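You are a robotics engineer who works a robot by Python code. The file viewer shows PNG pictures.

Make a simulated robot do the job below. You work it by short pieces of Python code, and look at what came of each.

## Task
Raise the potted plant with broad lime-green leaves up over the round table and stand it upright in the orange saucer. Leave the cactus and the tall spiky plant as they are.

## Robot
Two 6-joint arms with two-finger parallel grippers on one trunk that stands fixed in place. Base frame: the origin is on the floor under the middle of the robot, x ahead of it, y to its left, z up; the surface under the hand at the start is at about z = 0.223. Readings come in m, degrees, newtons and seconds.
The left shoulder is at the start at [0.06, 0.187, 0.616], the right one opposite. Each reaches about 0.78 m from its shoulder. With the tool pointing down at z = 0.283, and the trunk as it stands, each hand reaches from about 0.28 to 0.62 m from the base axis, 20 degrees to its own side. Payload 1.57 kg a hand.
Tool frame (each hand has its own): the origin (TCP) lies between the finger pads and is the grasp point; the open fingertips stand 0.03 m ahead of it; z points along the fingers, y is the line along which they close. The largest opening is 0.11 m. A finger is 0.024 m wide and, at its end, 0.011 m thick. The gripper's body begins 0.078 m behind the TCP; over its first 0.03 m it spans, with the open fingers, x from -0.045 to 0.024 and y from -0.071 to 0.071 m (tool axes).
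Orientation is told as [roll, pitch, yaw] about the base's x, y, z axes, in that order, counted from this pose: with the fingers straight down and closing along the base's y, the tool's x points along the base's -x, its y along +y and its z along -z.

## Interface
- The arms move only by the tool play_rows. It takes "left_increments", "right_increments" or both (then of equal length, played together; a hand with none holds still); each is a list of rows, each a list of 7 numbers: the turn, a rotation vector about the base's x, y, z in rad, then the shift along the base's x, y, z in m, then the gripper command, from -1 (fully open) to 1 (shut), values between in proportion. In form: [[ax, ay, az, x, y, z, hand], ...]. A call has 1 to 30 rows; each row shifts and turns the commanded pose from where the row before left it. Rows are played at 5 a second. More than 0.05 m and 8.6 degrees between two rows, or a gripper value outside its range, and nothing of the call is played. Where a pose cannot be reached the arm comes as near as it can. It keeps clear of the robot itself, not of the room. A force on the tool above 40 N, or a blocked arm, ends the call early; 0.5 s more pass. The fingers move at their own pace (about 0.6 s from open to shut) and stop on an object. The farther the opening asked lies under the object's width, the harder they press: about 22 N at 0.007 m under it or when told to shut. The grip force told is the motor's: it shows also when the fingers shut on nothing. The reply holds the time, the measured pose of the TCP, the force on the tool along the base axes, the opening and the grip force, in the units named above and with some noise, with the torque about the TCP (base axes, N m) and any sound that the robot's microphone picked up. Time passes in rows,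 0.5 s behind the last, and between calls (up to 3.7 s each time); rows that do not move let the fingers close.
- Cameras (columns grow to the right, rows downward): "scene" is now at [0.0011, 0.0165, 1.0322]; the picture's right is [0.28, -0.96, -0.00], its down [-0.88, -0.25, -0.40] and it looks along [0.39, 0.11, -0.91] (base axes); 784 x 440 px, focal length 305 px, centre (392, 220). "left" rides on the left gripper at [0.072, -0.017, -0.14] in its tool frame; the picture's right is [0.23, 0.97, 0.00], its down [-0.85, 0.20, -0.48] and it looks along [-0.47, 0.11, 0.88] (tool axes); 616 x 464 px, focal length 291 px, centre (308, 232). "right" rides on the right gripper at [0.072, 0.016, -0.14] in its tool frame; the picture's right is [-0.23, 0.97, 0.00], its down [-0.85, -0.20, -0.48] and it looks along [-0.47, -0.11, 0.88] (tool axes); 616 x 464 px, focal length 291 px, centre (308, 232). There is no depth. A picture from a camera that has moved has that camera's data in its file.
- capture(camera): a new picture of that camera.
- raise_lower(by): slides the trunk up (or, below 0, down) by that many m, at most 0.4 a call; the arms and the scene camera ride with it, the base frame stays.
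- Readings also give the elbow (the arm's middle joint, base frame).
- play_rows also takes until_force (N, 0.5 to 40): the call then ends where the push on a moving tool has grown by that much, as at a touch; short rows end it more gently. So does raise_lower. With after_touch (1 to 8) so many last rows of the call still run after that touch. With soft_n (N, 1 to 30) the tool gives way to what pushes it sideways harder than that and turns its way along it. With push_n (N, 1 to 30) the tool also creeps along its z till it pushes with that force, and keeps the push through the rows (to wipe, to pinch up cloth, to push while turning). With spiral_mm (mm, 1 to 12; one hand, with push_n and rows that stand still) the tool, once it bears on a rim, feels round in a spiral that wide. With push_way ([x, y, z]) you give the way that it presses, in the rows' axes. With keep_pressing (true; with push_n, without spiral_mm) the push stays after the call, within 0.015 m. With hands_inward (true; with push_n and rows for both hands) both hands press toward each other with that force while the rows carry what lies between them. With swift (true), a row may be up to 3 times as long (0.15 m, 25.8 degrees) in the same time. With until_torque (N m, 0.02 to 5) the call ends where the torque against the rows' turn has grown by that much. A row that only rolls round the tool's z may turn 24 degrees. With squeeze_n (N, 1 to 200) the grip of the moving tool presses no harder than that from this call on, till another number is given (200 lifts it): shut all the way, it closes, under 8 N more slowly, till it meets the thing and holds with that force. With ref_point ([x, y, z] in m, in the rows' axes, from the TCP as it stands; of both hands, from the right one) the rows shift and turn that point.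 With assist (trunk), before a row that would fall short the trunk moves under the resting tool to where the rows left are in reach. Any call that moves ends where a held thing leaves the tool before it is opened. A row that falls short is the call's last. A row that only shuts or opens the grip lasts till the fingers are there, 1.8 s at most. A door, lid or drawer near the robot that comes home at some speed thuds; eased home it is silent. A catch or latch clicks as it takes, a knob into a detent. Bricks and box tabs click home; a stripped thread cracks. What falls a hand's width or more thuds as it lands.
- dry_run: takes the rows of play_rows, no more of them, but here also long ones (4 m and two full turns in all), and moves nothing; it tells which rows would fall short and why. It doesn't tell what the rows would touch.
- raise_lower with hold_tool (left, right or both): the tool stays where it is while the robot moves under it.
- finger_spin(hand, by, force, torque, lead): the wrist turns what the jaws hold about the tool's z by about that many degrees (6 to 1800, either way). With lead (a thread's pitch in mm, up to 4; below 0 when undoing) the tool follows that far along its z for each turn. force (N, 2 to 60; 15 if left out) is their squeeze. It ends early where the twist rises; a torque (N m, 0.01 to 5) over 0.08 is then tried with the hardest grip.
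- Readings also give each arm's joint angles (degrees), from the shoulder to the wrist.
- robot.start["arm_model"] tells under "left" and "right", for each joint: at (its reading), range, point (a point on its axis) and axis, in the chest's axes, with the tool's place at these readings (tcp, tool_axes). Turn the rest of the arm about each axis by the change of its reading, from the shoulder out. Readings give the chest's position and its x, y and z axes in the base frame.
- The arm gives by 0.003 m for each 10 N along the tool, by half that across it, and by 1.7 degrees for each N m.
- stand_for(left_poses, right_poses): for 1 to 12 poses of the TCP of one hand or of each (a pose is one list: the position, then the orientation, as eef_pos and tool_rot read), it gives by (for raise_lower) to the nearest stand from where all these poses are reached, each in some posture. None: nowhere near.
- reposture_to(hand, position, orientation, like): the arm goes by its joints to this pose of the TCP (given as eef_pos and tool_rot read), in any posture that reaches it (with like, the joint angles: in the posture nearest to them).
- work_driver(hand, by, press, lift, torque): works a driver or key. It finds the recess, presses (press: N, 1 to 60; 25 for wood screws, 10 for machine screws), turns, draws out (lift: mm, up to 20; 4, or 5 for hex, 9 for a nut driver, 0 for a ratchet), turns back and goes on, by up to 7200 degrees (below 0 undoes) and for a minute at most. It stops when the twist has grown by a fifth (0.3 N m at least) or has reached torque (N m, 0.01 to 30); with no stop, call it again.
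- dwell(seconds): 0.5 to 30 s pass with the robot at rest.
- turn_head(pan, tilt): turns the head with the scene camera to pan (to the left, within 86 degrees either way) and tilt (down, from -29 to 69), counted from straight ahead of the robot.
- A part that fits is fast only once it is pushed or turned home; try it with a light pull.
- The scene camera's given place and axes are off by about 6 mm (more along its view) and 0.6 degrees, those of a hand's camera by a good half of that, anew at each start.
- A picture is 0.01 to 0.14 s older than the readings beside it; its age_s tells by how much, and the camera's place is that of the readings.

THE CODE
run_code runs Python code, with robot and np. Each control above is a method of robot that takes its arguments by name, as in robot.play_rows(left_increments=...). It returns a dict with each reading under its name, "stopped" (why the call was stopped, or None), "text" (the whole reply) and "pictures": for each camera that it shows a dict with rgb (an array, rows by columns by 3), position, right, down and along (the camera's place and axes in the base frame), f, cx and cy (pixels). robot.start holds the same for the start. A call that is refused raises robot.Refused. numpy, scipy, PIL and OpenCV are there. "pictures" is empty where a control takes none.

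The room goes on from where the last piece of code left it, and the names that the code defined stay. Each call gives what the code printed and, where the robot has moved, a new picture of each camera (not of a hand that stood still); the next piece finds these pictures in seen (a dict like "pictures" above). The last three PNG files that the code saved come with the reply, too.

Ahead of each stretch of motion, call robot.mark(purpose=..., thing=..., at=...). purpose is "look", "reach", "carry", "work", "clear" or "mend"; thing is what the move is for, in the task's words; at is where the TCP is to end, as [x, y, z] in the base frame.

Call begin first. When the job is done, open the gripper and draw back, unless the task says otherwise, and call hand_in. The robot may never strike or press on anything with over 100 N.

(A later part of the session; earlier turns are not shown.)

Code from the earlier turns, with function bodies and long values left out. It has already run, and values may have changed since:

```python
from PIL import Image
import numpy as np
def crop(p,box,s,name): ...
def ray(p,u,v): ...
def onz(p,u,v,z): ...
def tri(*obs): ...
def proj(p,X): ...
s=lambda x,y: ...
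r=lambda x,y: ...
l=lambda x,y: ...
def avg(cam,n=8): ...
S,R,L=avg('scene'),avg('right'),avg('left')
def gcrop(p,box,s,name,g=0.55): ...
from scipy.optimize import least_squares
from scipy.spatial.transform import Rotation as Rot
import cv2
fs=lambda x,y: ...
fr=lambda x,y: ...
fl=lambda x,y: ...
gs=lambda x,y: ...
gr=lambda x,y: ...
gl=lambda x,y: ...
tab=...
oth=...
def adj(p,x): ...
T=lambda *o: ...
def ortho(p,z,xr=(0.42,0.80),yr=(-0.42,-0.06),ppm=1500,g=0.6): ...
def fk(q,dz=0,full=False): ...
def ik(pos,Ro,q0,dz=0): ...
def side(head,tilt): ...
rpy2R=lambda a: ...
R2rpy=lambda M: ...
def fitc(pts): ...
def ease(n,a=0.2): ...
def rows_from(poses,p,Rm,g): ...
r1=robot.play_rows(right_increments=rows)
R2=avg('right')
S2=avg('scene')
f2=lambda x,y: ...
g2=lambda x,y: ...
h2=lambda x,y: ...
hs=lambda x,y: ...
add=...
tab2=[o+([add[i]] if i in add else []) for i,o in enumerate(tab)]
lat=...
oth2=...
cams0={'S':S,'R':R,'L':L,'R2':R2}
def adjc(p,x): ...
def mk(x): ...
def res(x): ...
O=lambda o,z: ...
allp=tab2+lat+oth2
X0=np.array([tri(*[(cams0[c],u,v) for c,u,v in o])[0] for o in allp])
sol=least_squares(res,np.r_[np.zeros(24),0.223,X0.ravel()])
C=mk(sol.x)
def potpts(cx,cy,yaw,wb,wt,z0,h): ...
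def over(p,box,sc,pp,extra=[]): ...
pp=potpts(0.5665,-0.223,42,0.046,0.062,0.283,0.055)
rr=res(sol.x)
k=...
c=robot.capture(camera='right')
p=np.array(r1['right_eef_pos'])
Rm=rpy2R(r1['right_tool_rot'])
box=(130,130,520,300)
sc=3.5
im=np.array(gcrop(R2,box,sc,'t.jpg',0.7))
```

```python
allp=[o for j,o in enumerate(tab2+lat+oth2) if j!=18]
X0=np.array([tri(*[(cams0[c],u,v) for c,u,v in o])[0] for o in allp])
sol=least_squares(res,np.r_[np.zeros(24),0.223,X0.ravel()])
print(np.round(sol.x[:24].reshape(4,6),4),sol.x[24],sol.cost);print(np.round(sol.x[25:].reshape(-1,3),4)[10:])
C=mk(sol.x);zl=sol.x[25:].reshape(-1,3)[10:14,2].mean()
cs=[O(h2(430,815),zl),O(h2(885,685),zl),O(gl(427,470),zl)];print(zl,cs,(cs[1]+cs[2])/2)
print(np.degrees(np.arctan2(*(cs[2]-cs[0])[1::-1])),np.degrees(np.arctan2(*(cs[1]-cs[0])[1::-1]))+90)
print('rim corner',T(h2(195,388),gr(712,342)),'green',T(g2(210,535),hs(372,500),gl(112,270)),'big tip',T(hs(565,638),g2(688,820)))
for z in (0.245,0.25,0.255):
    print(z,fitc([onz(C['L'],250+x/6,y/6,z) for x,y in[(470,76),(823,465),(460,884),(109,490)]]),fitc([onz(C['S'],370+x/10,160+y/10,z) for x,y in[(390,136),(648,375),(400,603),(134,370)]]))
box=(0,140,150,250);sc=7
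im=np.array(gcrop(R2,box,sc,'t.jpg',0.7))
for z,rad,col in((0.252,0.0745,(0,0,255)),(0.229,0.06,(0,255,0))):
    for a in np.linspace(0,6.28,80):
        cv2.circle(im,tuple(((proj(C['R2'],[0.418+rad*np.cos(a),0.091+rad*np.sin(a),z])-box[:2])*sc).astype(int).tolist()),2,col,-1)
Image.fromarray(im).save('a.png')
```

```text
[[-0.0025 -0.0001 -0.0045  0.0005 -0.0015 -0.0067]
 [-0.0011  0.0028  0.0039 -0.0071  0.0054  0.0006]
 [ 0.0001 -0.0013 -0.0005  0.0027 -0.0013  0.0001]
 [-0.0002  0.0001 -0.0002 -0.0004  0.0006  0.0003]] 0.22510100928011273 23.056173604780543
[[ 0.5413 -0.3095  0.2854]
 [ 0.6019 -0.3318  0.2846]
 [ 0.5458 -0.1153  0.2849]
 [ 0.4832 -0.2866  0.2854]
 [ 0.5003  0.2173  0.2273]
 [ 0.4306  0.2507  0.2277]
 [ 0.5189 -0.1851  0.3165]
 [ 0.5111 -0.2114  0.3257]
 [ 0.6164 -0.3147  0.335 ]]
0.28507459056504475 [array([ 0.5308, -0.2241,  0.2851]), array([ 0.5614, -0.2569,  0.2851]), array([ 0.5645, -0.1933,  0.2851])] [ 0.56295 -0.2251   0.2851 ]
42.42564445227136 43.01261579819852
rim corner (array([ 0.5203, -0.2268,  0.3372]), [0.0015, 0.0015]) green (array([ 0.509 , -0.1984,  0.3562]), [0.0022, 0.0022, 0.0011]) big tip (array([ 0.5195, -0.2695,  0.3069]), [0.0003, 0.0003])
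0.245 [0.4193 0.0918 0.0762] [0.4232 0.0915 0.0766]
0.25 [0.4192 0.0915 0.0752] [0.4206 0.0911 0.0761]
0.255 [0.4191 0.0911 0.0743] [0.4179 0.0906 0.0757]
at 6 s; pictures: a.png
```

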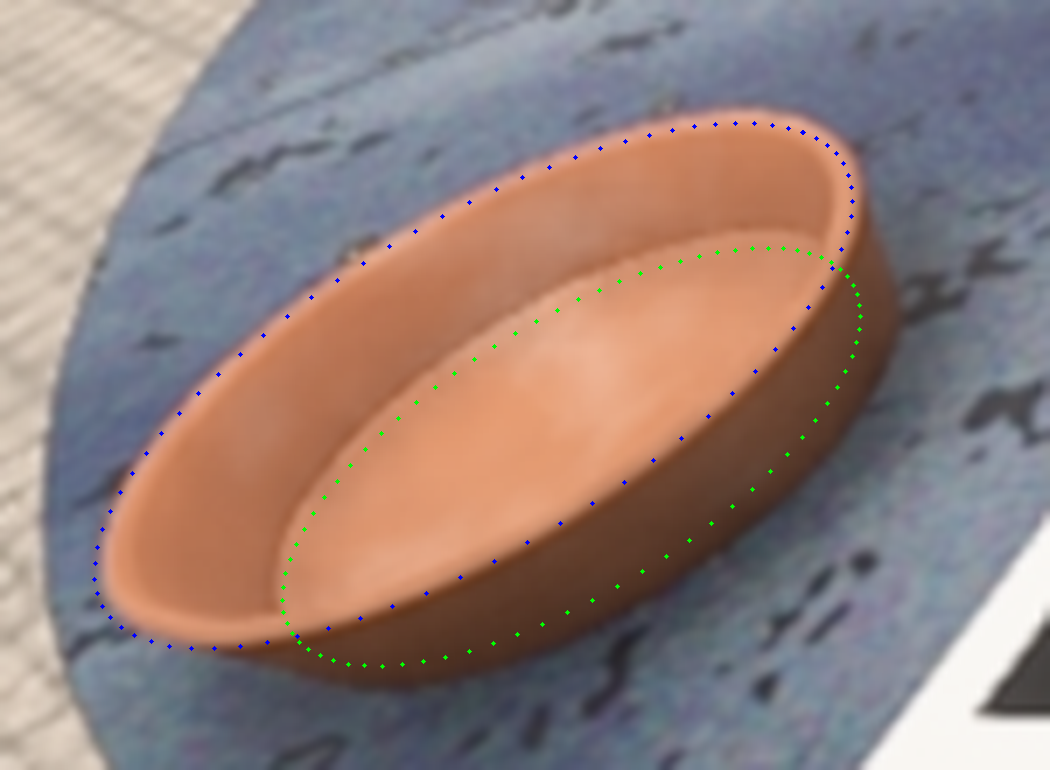

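```python
HD=42.5;Rg=side(HD,20);uu=np.array([np.cos(np.radians(HD)),np.sin(np.radians(HD)),0]);vv=np.array([-uu[1],uu[0],0])
potc=np.array([0.563,-0.2252,0.285])
G=potc-0.013*uu+[0,0,0.027]
mid=G-0.058*Rg[:,2]
p=np.array(r1['right_eef_pos']);Rm=rpy2R(r1['right_tool_rot'])
def lin(p,Rm,p1,R1,n,a=0.3):
    rv=Rot.from_matrix(R1@Rm.T).as_rotvec()
    return [(p+(p1-p)*u,Rot.from_rotvec(rv*u).as_matrix()@Rm) for u in ease(n,a)]
gop=1-2*0.074/0.11
poses=lin(p,Rm,mid,Rg,7)
rows=rows_from(poses,p,Rm,[-0.8,-0.6,gop,gop,gop,gop,gop])
robot.mark(purpose="reach",thing="potted plant with broad lime-green leaves",at=G.tolist())
r2=robot.play_rows(right_increments=rows);print(G,mid);print(r2['text'])
```

```text
[ 0.55341539 -0.23398267  0.312     ] [ 0.51323218 -0.27080381  0.33183717]
time: 7.6
left_eef_pos: [0.4842, 0.0807, 0.5228]
left_tool_rot: [0.1, 0.1, 0.0]
left_wrist_force: [0.2, 0.5, 0.3]
left_ft_torque: [0.0, 0.01, 0.01]
left_finger_gap: 0.1098
left_grasp_force: 0.1
left_joint angles: [-14.2, 34.9, 0.0, 77.3, 0.0, 67.9, 14.2]
left_elbow: [0.2436, 0.1417, 0.8309]
right_eef_pos: [0.5136, -0.271, 0.3331]
right_tool_rot: [-0.2, 70.0, -137.6]
right_wrist_force: [0.7, -0.1, 0.2]
right_ft_torque: [-0.02, 0.01, 0.02]
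right_finger_gap: 0.074
right_grasp_force: 0.2
right_joint angles: [39.8, 75.5, 0.0, 92.2, 93.1, 68.8, 13.0]
right_elbow: [0.2783, -0.3676, 0.6558]
right joints allow a turn about the tool's z of: [160.0, -180.0]
trunk travel left (down, up): [-0.144, 0.846]
chest position: [0.0017, -0.001, 0.6166]
chest axes: [[1.0, 0.0, -0.0017], [0.0, 1.0, 0.001], [0.0017, -0.001, 1.0]]
head pan, tilt: [16.1, 66.0]
at 8 s; pictures: scene, right
```

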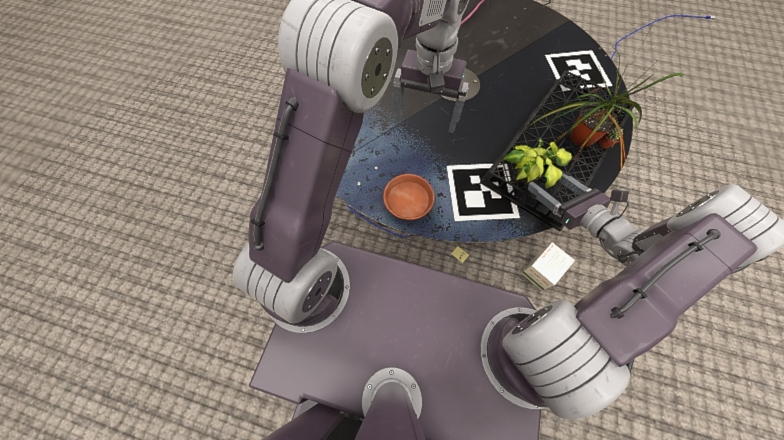

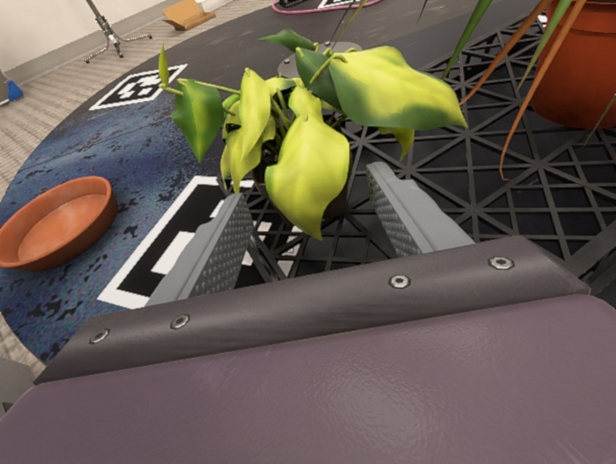

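```python
R3=avg('right');C['R3']=adjc(R3,sol.x[6:12]+sol.x[18:24])
box=(170,90,450,280);sc=4.5
pp=potpts(0.563,-0.2252,42.5,0.045,0.058,0.285,0.052)
im=over(C['R3'],box,sc,pp,[[0.5189,-0.1851,0.3165],[0.5111,-0.2114,0.3257],[0.5195,-0.2695,0.3069],[0.5413,-0.3095,0.2854]])
f=lambda X:tuple(((proj(C['R3'],G+Rg@np.array(X))-box[:2])*sc).astype(int).tolist())
for sg in(1,-1):
    pts=[(0.012,sg*.037,-0.03),(0.012,sg*.037,0.03),(-0.012,sg*.037,0.03),(-0.012,sg*.037,-0.03)]
    for a,b in zip(pts,pts[1:]):cv2.line(im,f(a),f(b),(0,255,255),1)
    cv2.line(im,f(pts[1]),f((0.012,sg*.048,0.03)),(0,255,255),1);cv2.line(im,f((0.012,sg*.048,-0.03)),f((0.012,sg*.048,0.03)),(0,255,255),1)
Image.fromarray(im).save('a.png')
for o in ([g2(963,540),('R3',401,161)],[g2(352,697),('R3',237,196),gl(175,255),gr(772,262)]):
    X,e=T(*o);d=X-potc;print(X,e,d@uu,d@vv,d[2])
```

```text
[ 0.6009 -0.2798  0.3111] [0.0004, 0.0004] -0.008944414270711304 -0.06586021145846631 0.026100000000000012
[ 0.5114 -0.211   0.3265] [0.0013, 0.0014, 0.0005, 0.001] -0.028450129631259997 0.04532979289567182 0.04150000000000004
at 8 s; pictures: a.png
```

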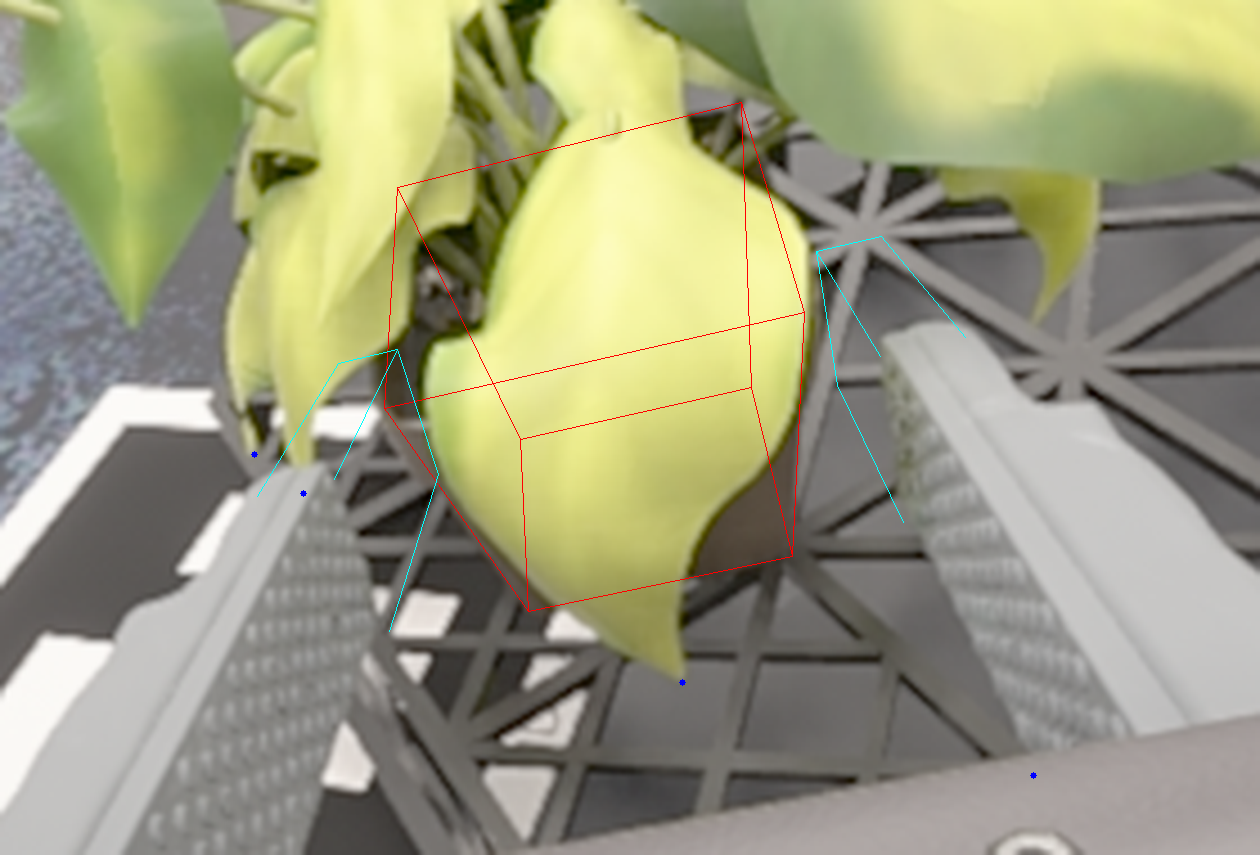

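```python
p=np.array(r2['right_eef_pos']);Rm=Rg
d=G-p
poses=[(p+d*np.array([u,u,1-(1-u)**2.2]),Rg) for u in ease(7,0.3)]
g66=1-2*0.067/0.11
rows=rows_from(poses,p,Rm,[gop]*3+[g66]*4)
robot.mark(purpose="reach",thing="potted plant with broad lime-green leaves",at=G.tolist())
r3=robot.play_rows(right_increments=rows,until_force=5)
def show(r):print('\n'.join(l for l in r['text'].split('\n') if not l.startswith(('left','chest','head','trunk'))),r['stopped'])
show(r3)
```

```text
time: 10.6
right_eef_pos: [0.5543, -0.2338, 0.3113]
right_tool_rot: [-0.4, 69.9, -137.9]
right_wrist_force: [-1.0, 0.7, -1.1]
right_ft_torque: [-0.03, -0.01, -0.01]
right_finger_gap: 0.0671
right_grasp_force: 0.2
right_joint angles: [31.7, 80.3, 0.0, 85.4, 100.3, 66.7, 15.0]
right_elbow: [0.3038, -0.3383, 0.6294]
right joints allow a turn about the tool's z of: [150.0, -180.0] None
at 11 s; pictures: scene, right
```

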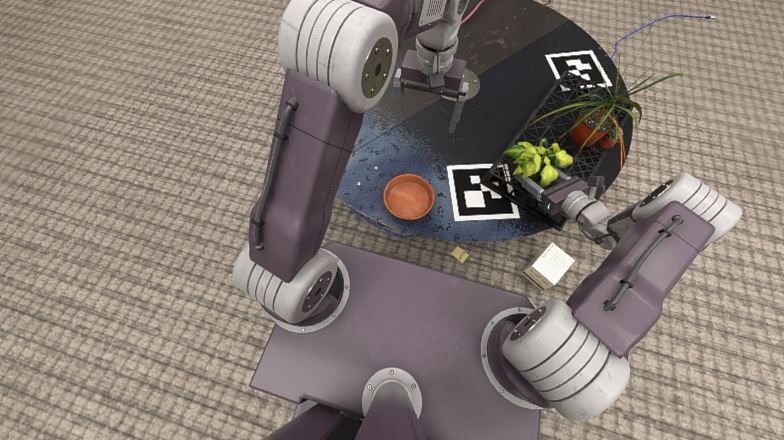

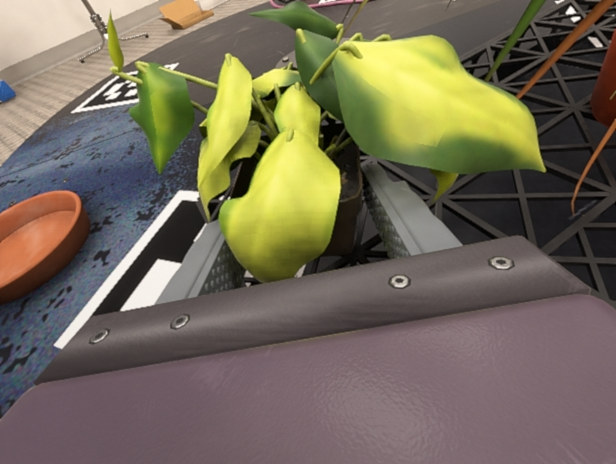

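```python
R4=avg('right');C['R4']=adjc(R4,sol.x[6:12]+sol.x[18:24]);S4=avg('scene');L4=avg('left')
C['S4']=adjc(S4,sol.x[:6]);C['L4']=adjc(L4,sol.x[12:18])
box=(150,90,470,310);sc=4
im=over(C['R4'],box,sc,pp,[[0.5189,-0.1851,0.3165],[0.5111,-0.2114,0.3257],[0.5195,-0.2695,0.3069],[0.6009,-0.2798,0.3111]])
Image.fromarray(im).save('a.png')
Image.fromarray(np.hstack([np.array(gcrop(s_,(490,125,590,205),8,'t.jpg')) for s_ in(S2,S4)])).save('b.png')
Image.fromarray(np.hstack([np.array(gcrop(s_,(0,60,140,250),5,'t.jpg')) for s_ in(L,L4)])).save('c.png')
```

```text
at 11 s; pictures: a.png, b.png, c.png
```

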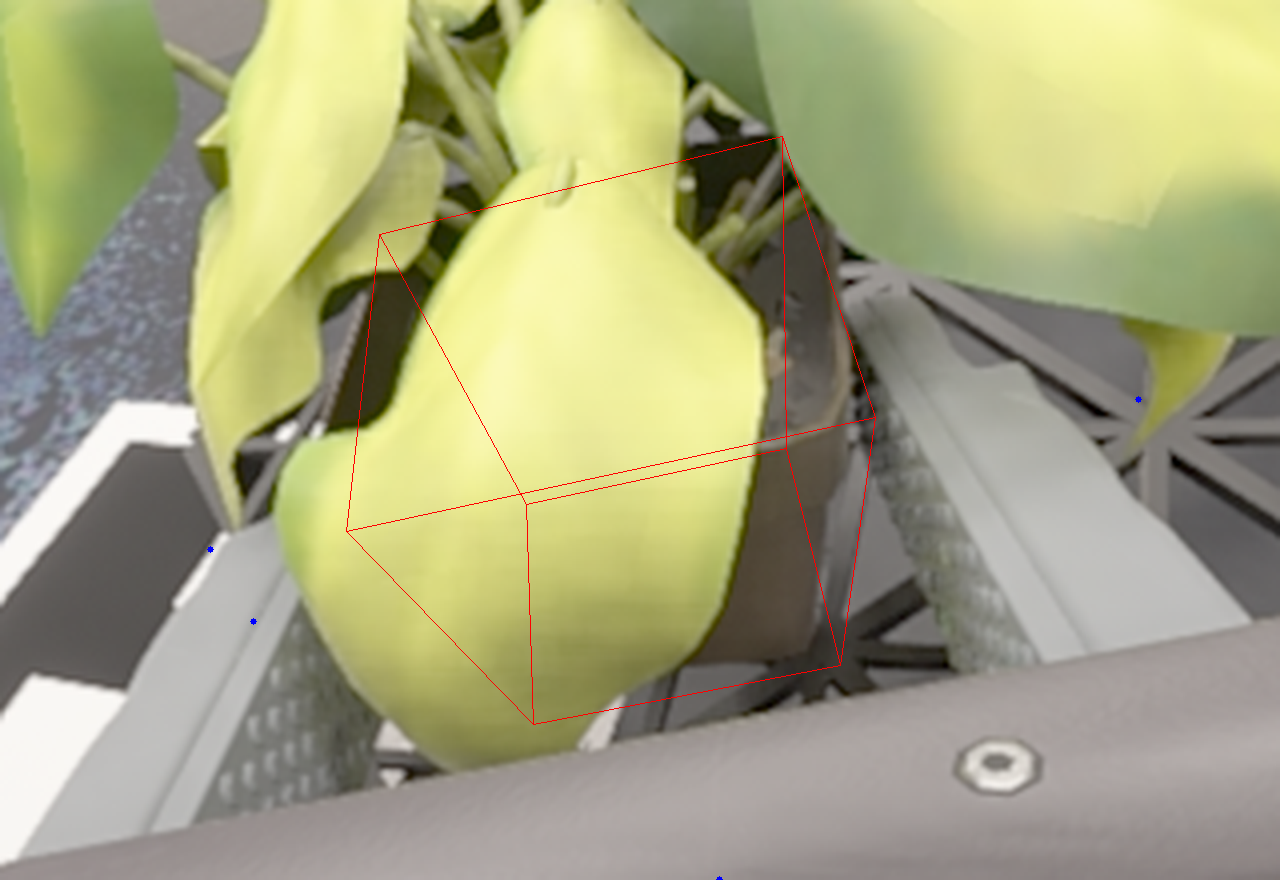

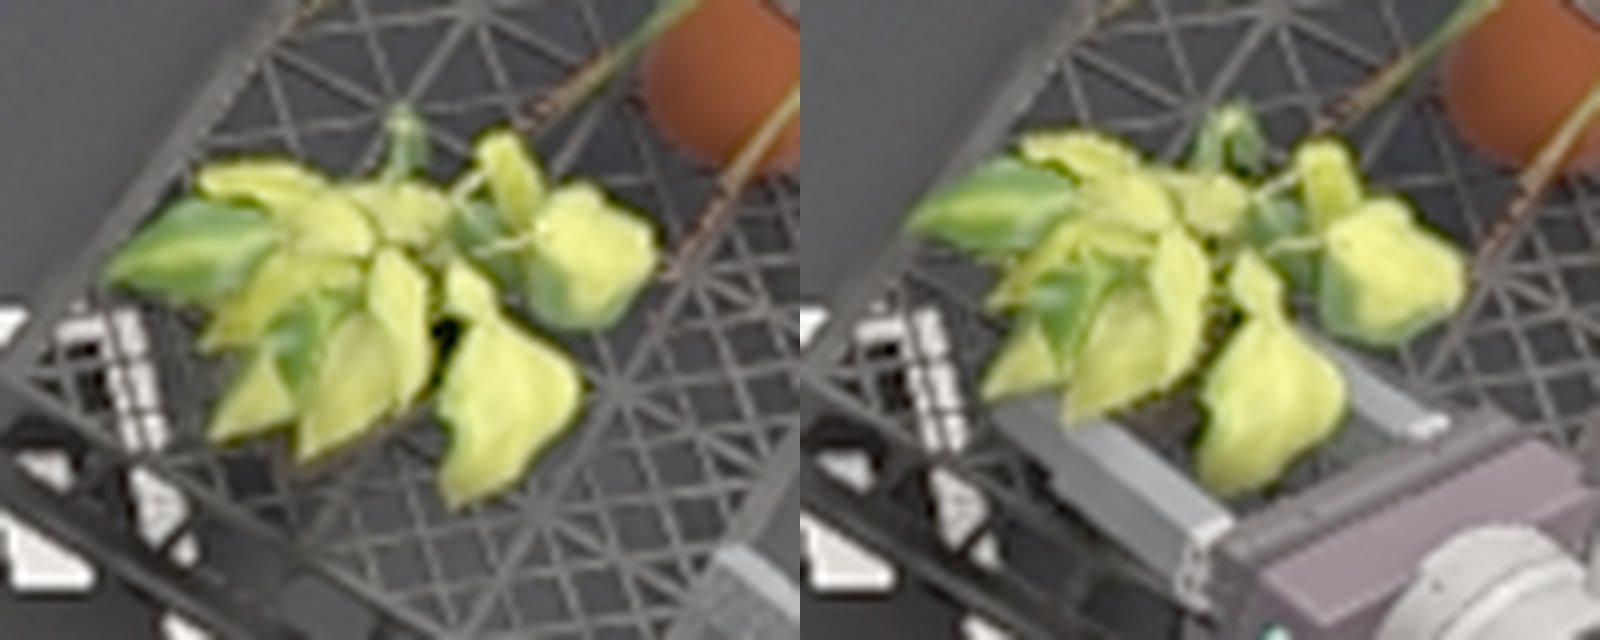

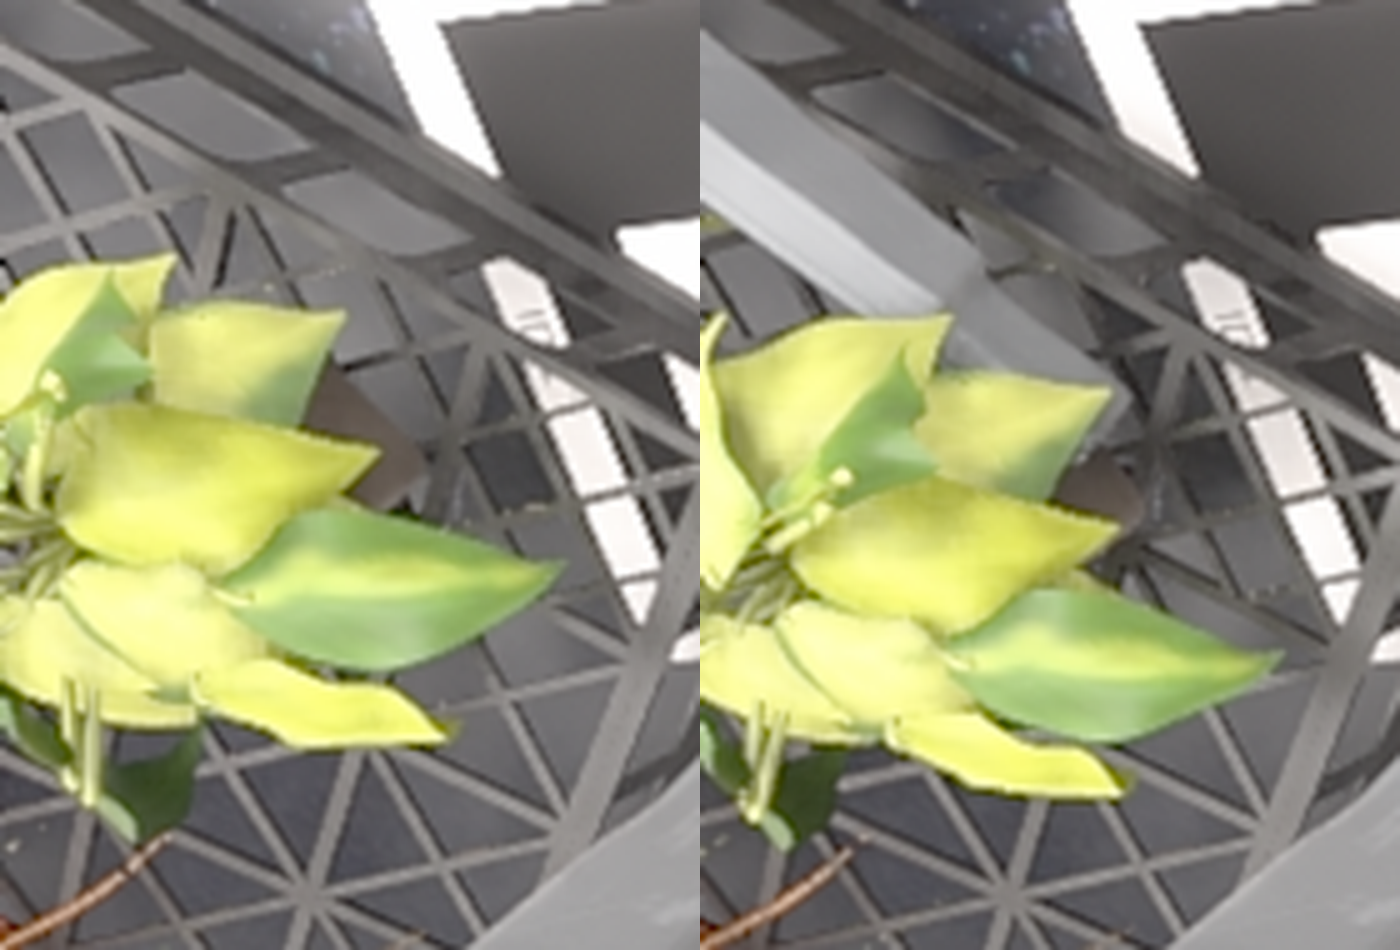

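```python
a4=lambda x,y:('R4',150+x/4,90+y/4)
s2=lambda x,y:('S',490+x/8,125+y/8)
s4=lambda x,y:('S4',490+(x-800)/8,125+y/8)
l4=lambda x,y:('L4',(x-700)/5,60+y/5)
LM={'A':np.array([0.5189,-0.1851,0.3165]),'B':np.array([0.5111,-0.2114,0.3257]),'big':np.array([0.5195,-0.2695,0.3069]),'low':np.array([0.6009,-0.2798,0.3111]),
'right':T(gr(408,765),g2(1200,370),('R3',468,129))[0],'green':T(s2(105,277),gl(568,565))[0],'y1':T(s2(200,350),gl(380,452))[0],'y2':T(s2(197,180),gl(460,728))[0],
'g2':T(g2(210,535),gl(112,270),('R3',170+133/4.5,90+328/4.5))[0],'bigtop':T(g2(612,325),gr(632,528),('R3',170+612/4.5,90+130/4.5))[0]}
for k,X in LM.items():d=X-potc;print(k,X,np.round([d@uu,d@vv,d[2]],4))
obs=[('A',l4(1112,388)),('A',s4(980,402)),('B',l4(951,315)),('B',s4(1062,430)),('B',a4(238,532)),('low',a4(1135,445)),('right',('R4',547,172)),('green',l4(1287,653)),('green',s4(905,228)),('y1',l4(1120,524)),('y2',l4(1138,780)),('g2',a4(42,342)),('g2',l4(905,347)),('bigtop',a4(560,195))]
def fitpose(obs,x0=np.zeros(6)):
    def f(x):
        Rm=Rot.from_rotvec(x[3:]).as_matrix()
        return np.concatenate([proj(C[o[0]],potc+x[:3]+Rm@(LM[k]-potc))-o[1:] for k,o in obs])
    so=least_squares(f,x0);print(np.round(so.fun,1));return so.x
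x=fitpose(obs);print(x[:3],x[:3]@uu,x[:3]@vv,np.degrees(x[3:]),np.degrees([x[3:]@uu,x[3:]@vv]))
p=np.array(r3['right_eef_pos']);Rm=rpy2R(r3['right_tool_rot']);Rx=Rot.from_rotvec(x[3:]).as_matrix()
for k,X in LM.items():print(k,np.round(Rm.T@(potc+x[:3]+Rx@(X-potc)-p),4))
pp2=potc+x[:3]+(pp-potc)@Rx.T
print(np.round((pp2-p)@Rm,4))
Image.fromarray(over(C['R4'],box,sc,pp2)).save('a.png')
```

```text
A [ 0.5189 -0.1851  0.3165] [-0.0054  0.0594  0.0315]
B [ 0.5111 -0.2114  0.3257] [-0.0289  0.0452  0.0407]
big [ 0.5195 -0.2695  0.3069] [-0.062  -0.0033  0.0219]
low [ 0.6009 -0.2798  0.3111] [-0.0089 -0.0659  0.0261]
right [ 0.6166 -0.3147  0.3343] [-0.0209 -0.1022  0.0493]
green [ 0.5648 -0.1368  0.3259] [0.061  0.064  0.0409]
y1 [ 0.5447 -0.1733  0.3276] [0.0216 0.0506 0.0426]
y2 [ 0.6099 -0.1609  0.3331] [0.078  0.0157 0.0481]
g2 [ 0.5074 -0.1995  0.3553] [-0.0236  0.0565  0.0703]
bigtop [ 0.5457 -0.2545  0.3702] [-0.0325 -0.0099  0.0852]
[-0.3 -0.5  0.7 -0.7  1.  -1.4  0.  -0.   0.3  1.1  0.4 -0.7 -0.4  0.5
 -1.4  0.4  0.1  0.2  0.7 -0.5  0.3  0.6  0.9 -1.5  0.4 -1.9 -0.3 -0.5]
[ 0.00467161  0.00375665 -0.00053144] 0.005982225603761468 -0.00038640167668187067 [ -0.04425374   0.07386826 -11.33630242] [0.01727739 0.08435878]
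A [ 0.0127 -0.0594  0.0215]
B [ 0.0125 -0.0501 -0.0059]
big [-0.0194 -0.009  -0.0389]
low [-0.0017  0.0628 -0.003 ]
right [ 0.0137  0.096  -0.0288]
green [ 0.0442 -0.0508  0.0804]
y1 [ 0.0316 -0.0455  0.041 ]
y2 [ 0.0535 -0.0002  0.0846]
g2 [ 0.0429 -0.0602 -0.0091]
bigtop [ 0.0495  0.0032 -0.0347]
[[[-0.0099 -0.0177  0.0512]
  [-0.0129  0.0265  0.0429]
  [-0.028   0.0176  0.0014]
  [-0.025  -0.0265  0.0098]]

 [[ 0.0416 -0.0229  0.0406]
  [ 0.0378  0.034   0.0299]
  [ 0.0183  0.0226 -0.0236]
  [ 0.0221 -0.0342 -0.0128]]]
at 11 s; pictures: a.png
```

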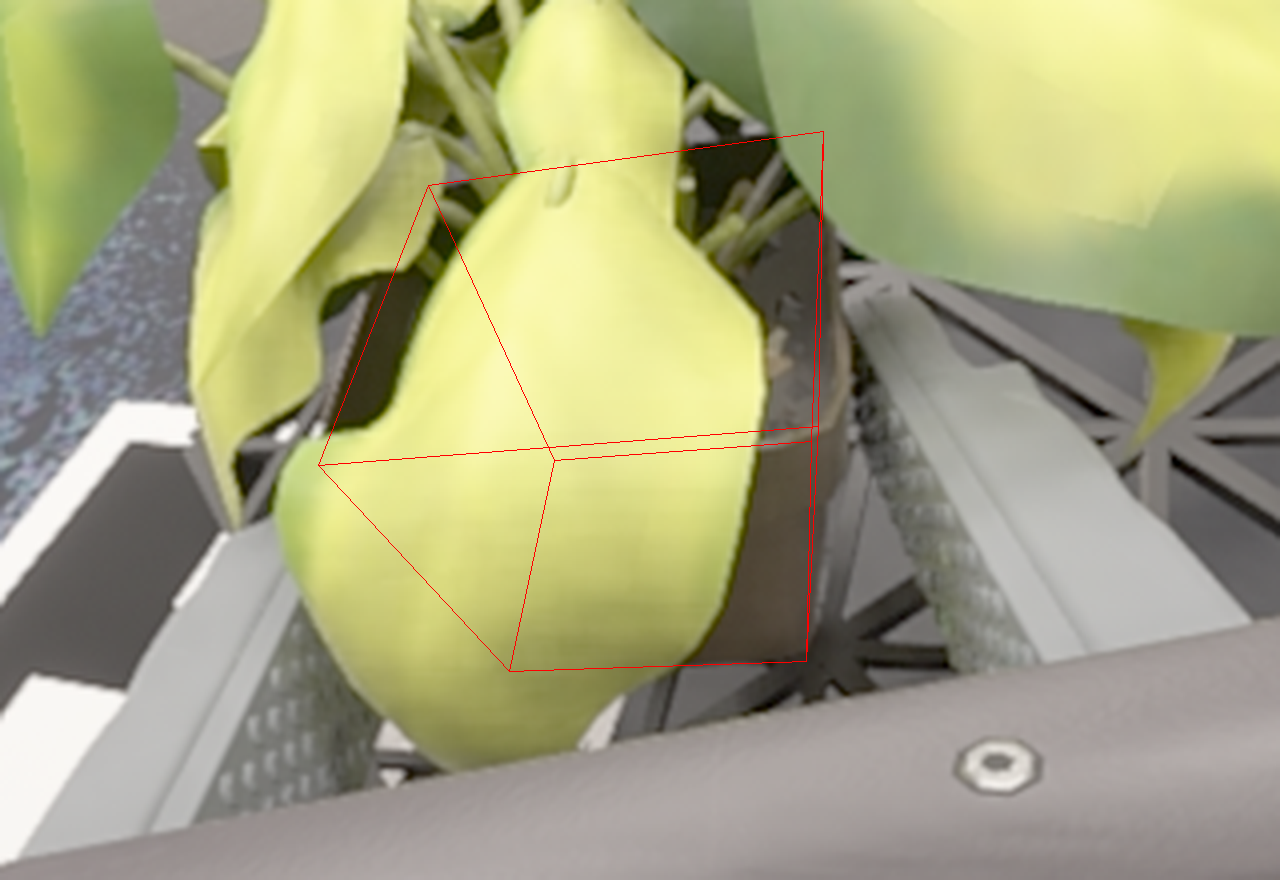

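```python
robot.mark(purpose="reach",thing="potted plant with broad lime-green leaves",at=G.tolist())
r4=robot.play_rows(right_increments=[[0,0,0,0,0,0,g] for g in(-0.05,0.1,1,1)],squeeze_n=18);show(r4)
R5=avg('right');C['R5']=adjc(R5,sol.x[6:12]+sol.x[18:24]);L5=avg('left');C['L5']=adjc(L5,sol.x[12:18])
Image.fromarray(over(C['R5'],box,sc,pp2)).save('a.png')
Image.fromarray(np.hstack([np.array(gcrop(s_,(0,60,140,250),5,'t.jpg')) for s_ in(L4,L5)])).save('c.png')
```

```text
time: 12.1
right_eef_pos: [0.5544, -0.234, 0.3112]
right_tool_rot: [-0.4, 70.0, -137.8]
right_wrist_force: [-1.0, 0.0, -0.3]
right_mean force: [0.2, 0.01, 0.21]
right_ft_torque: [0.0, -0.04, -0.01]
right_finger_gap: 0.0631
right_grasp_force: 17.5
right_joint angles: [31.7, 80.4, 0.0, 85.3, 100.2, 66.7, 15.1]
right_elbow: [0.3038, -0.3383, 0.6294]
right joints allow a turn about the tool's z of: [150.0, -180.0] None
at 12 s; pictures: scene, right, a.png, c.png
```

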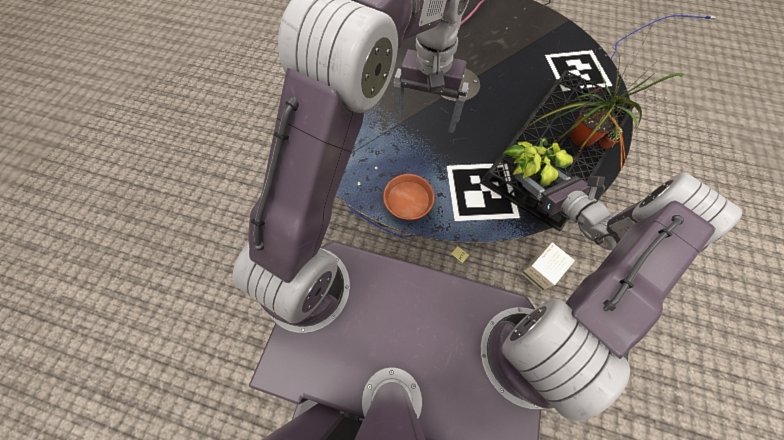

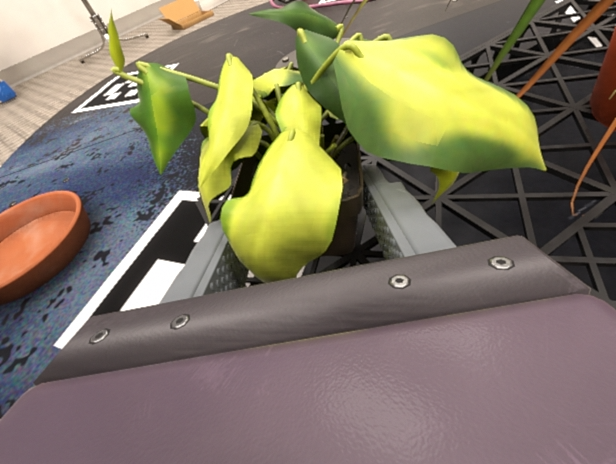

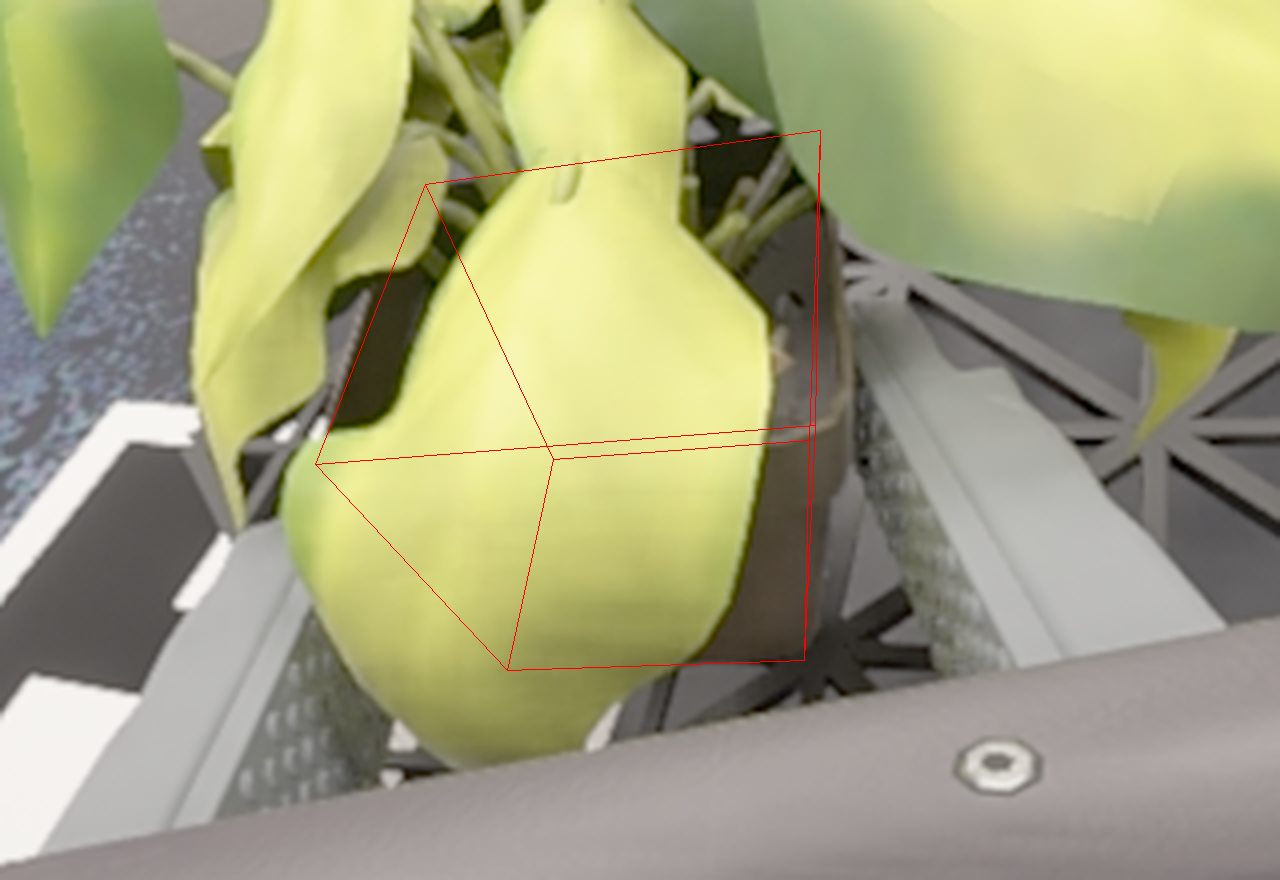

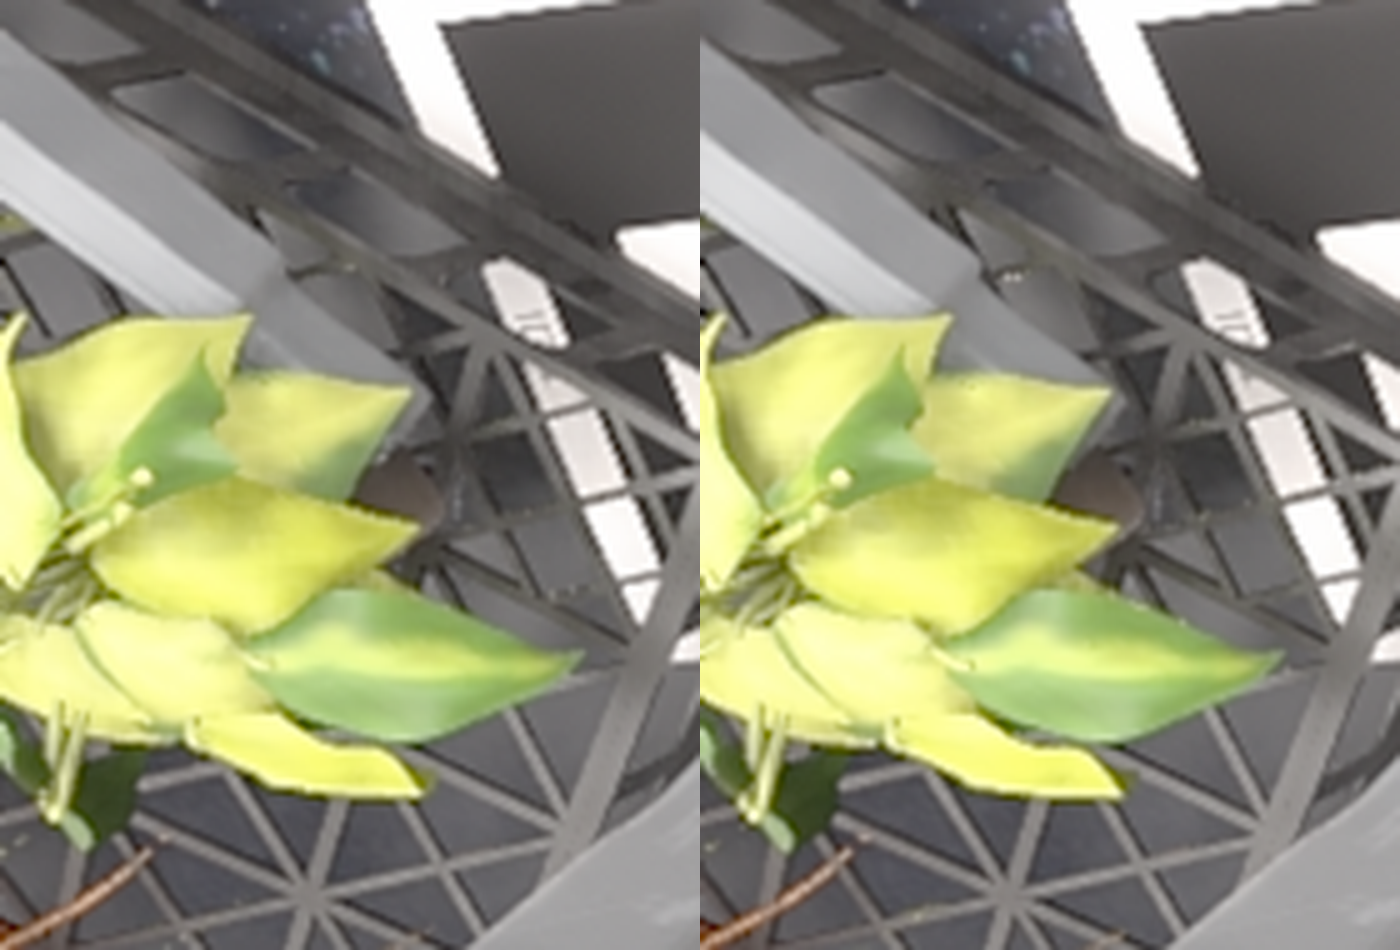

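```python
p=np.array(r4['right_eef_pos']);Gp=p.copy();GR=rpy2R(r4['right_tool_rot'])
up=p+[-0.025,0.0,0.125]
poses=[(p+(up-p)*np.array([u**2,u**2,u]),Rg) for u in ease(9,0.35)]
rows=rows_from(poses,p,Rg,1)
print(robot.dry_run(right_increments=rows)['text'])
robot.mark(purpose="carry",thing="potted plant with broad lime-green leaves",at=up.tolist())
r5=robot.play_rows(right_increments=rows);show(r5)
```

```text
every row is in reach
time: 14.3
right_eef_pos: [0.5282, -0.2342, 0.4352]
right_tool_rot: [-0.5, 70.1, -137.8]
right_wrist_force: [-0.7, 0.2, -2.8]
right_ft_torque: [-0.05, 0.02, 0.0]
right_finger_gap: 0.0632
right_grasp_force: 17.6
right_joint angles: [33.8, 55.5, 0.0, 107.4, 97.0, 67.0, 18.2]
right_elbow: [0.2702, -0.3274, 0.7486]
right joints allow a turn about the tool's z of: [150.0, -190.0] None
at 14 s; pictures: scene, right
```

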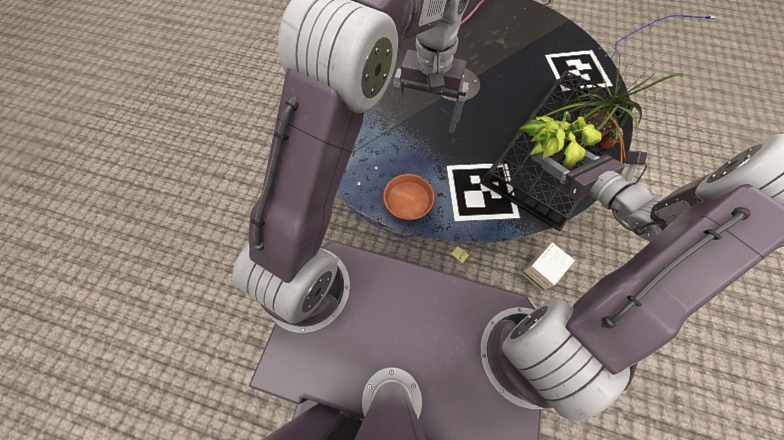

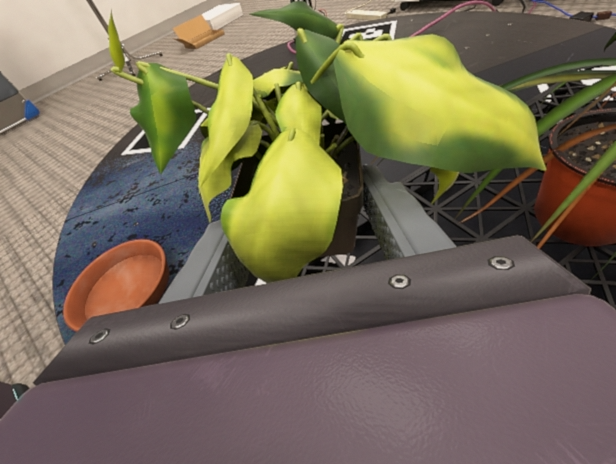

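```python
LM['bud']=T(g2(78,70),('R3',163,43))[0];LM['top']=T(g2(415,62),('R3',257,40))[0];print(LM['bud'],LM['top'])
inh={k:GR.T@(potc+x[:3]+Rx@(X-potc)-Gp) for k,X in LM.items()}
inh['cam']=np.array([0.095,0.016,-0.14]);base_t=GR.T@(potc+[x[0],x[1],0]-Gp);inh['base']=base_t
print(base_t,GR@base_t)
DY=34
Rz=lambda a:Rot.from_euler('z',a,degrees=True).as_matrix()
Rs=Rz(DY)@GR;us=Rz(DY)@uu
sau=np.array([0.4192,0.091,0.231])
place=sau+0.008*us-Rs@base_t;above=place+[0,0,0.03];print(place)
p=np.array(r5['right_eef_pos'])
B=np.array([p,p+[-0.06,0.08,-0.05],above+[0,-0.015,0.06],above])
tt=np.linspace(0,1,400)[:,None];cv=(1-tt)**3*B[0]+3*(1-tt)**2*tt*B[1]+3*(1-tt)*tt**2*B[2]+tt**3*B[3]
sl=np.r_[0,np.cumsum(np.linalg.norm(np.diff(cv,axis=0),axis=1))];sl/=sl[-1]
poses=[]
lf=np.array([[0.484,y,z] for y in(0.015,0.026,0.136) for z in(0.492,0.52,0.55)])
for u in ease(19,0.35):
    pp_=np.array([np.interp(u,sl,cv[:,i]) for i in range(3)]);RR=Rz(DY*min(1,u/0.95))@GR;poses.append((pp_,RR))
    W=np.array([pp_+RR@X for X in inh.values()])
    print(np.round(pp_,3),'base',np.round(W[-1],3),'d saucer',round(np.linalg.norm(W[-1,:2]-sau[:2]),3),'left clr',round(np.linalg.norm(W[:,None]-lf[None],axis=2).min(),3))
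rows=rows_from(poses,p,GR,1)
print(robot.dry_run(right_increments=rows)['text'])
```

```text
[ 0.5282 -0.1858  0.4097] [ 0.5647 -0.2135  0.3979]
[-0.01837253 -0.00020481  0.02612763] [ 0.01327161  0.01255665 -0.0262    ]
[0.41708649 0.08094764 0.2572    ]
[ 0.527 -0.233  0.434] base [ 0.54  -0.22   0.408] d saucer 0.334 left clr 0.172
[ 0.523 -0.228  0.431] base [ 0.537 -0.215  0.405] d saucer 0.328 left clr 0.166
[ 0.518 -0.219  0.427] base [ 0.531 -0.206  0.4  ] d saucer 0.317 left clr 0.157
[ 0.51  -0.206  0.42 ] base [ 0.523 -0.193  0.394] d saucer 0.302 left clr 0.144
[ 0.502 -0.189  0.413] base [ 0.514 -0.176  0.387] d saucer 0.283 left clr 0.128
[ 0.492 -0.168  0.405] base [ 0.503 -0.154  0.379] d saucer 0.259 left clr 0.112
[ 0.481 -0.142  0.395] base [ 0.492 -0.127  0.369] d saucer 0.23 left clr 0.099
[ 0.471 -0.115  0.386] base [ 0.481 -0.1    0.36 ] d saucer 0.201 left clr 0.087
[ 0.462 -0.088  0.377] base [ 0.471 -0.072  0.351] d saucer 0.171 left clr 0.074
[ 0.453 -0.061  0.368] base [ 0.461 -0.045  0.342] d saucer 0.142 left clr 0.065
[ 0.445 -0.033  0.358] base [ 0.452 -0.017  0.332] d saucer 0.113 left clr 0.061
[ 0.437 -0.006  0.348] base [0.444 0.011 0.322] d saucer 0.084 left clr 0.071
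[0.43  0.02  0.337] base [0.436 0.038 0.31 ] d saucer 0.056 left clr 0.088
[0.425 0.042 0.326] base [0.43  0.06  0.299] d saucer 0.033 left clr 0.107
[0.421 0.059 0.315] base [0.425 0.077 0.289] d saucer 0.016 left clr 0.1
[0.419 0.071 0.305] base [0.423 0.089 0.278] d saucer 0.004 left clr 0.099
[0.417 0.077 0.296] base [0.421 0.095 0.269] d saucer 0.005 left clr 0.102
[0.417 0.08  0.289] base [0.421 0.098 0.263] d saucer 0.007 left clr 0.105
[0.417 0.081 0.287] base [0.421 0.099 0.261] d saucer 0.008 left clr 0.106
every row is in reach
at 14 s; pictures: scene
```

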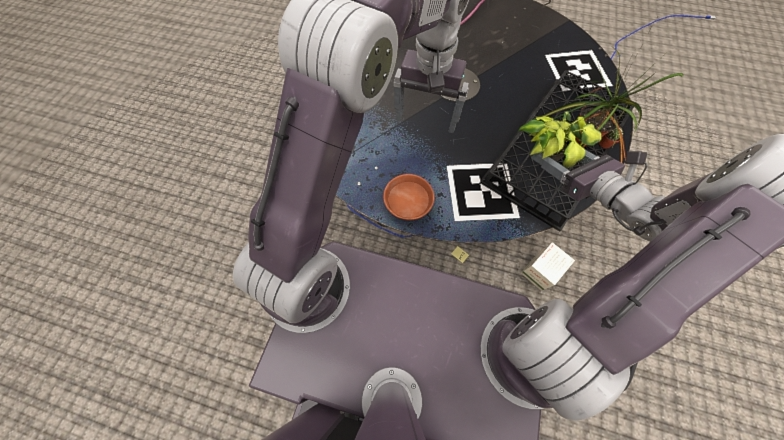

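```python
robot.mark(purpose="carry",thing="potted plant with broad lime-green leaves",at=place.tolist())
r6=robot.play_rows(right_increments=rows);show(r6)
L6=avg('left');C['L6']=adjc(L6,sol.x[12:18]);S6=avg('scene');C['S6']=adjc(S6,sol.x[:6])
p=np.array(r6['right_eef_pos']);Rm=rpy2R(r6['right_tool_rot'])
pp6=p+((pp2-Gp)@GR)@Rm.T
Image.fromarray(np.hstack([over(C['L6'],(200,0,440,200),3.5,pp6),over(C['S6'],(365,145,485,245),7,pp6)])).save('a.png')
```

```text
time: 18.4
right_eef_pos: [0.4184, 0.0808, 0.2894]
right_tool_rot: [0.2, 70.4, -103.3]
right_wrist_force: [0.8, -0.9, -1.1]
right_ft_torque: [-0.05, -0.02, 0.03]
right_finger_gap: 0.0632
right_grasp_force: 17.2
right_joint angles: [-8.8, 81.6, 0.0, 101.6, 113.4, 71.6, -3.3]
right_elbow: [0.347, -0.1433, 0.6243]
right joints allow a turn about the tool's z of: [170.0, -170.0] None
at 18 s; pictures: scene, right, a.png
```

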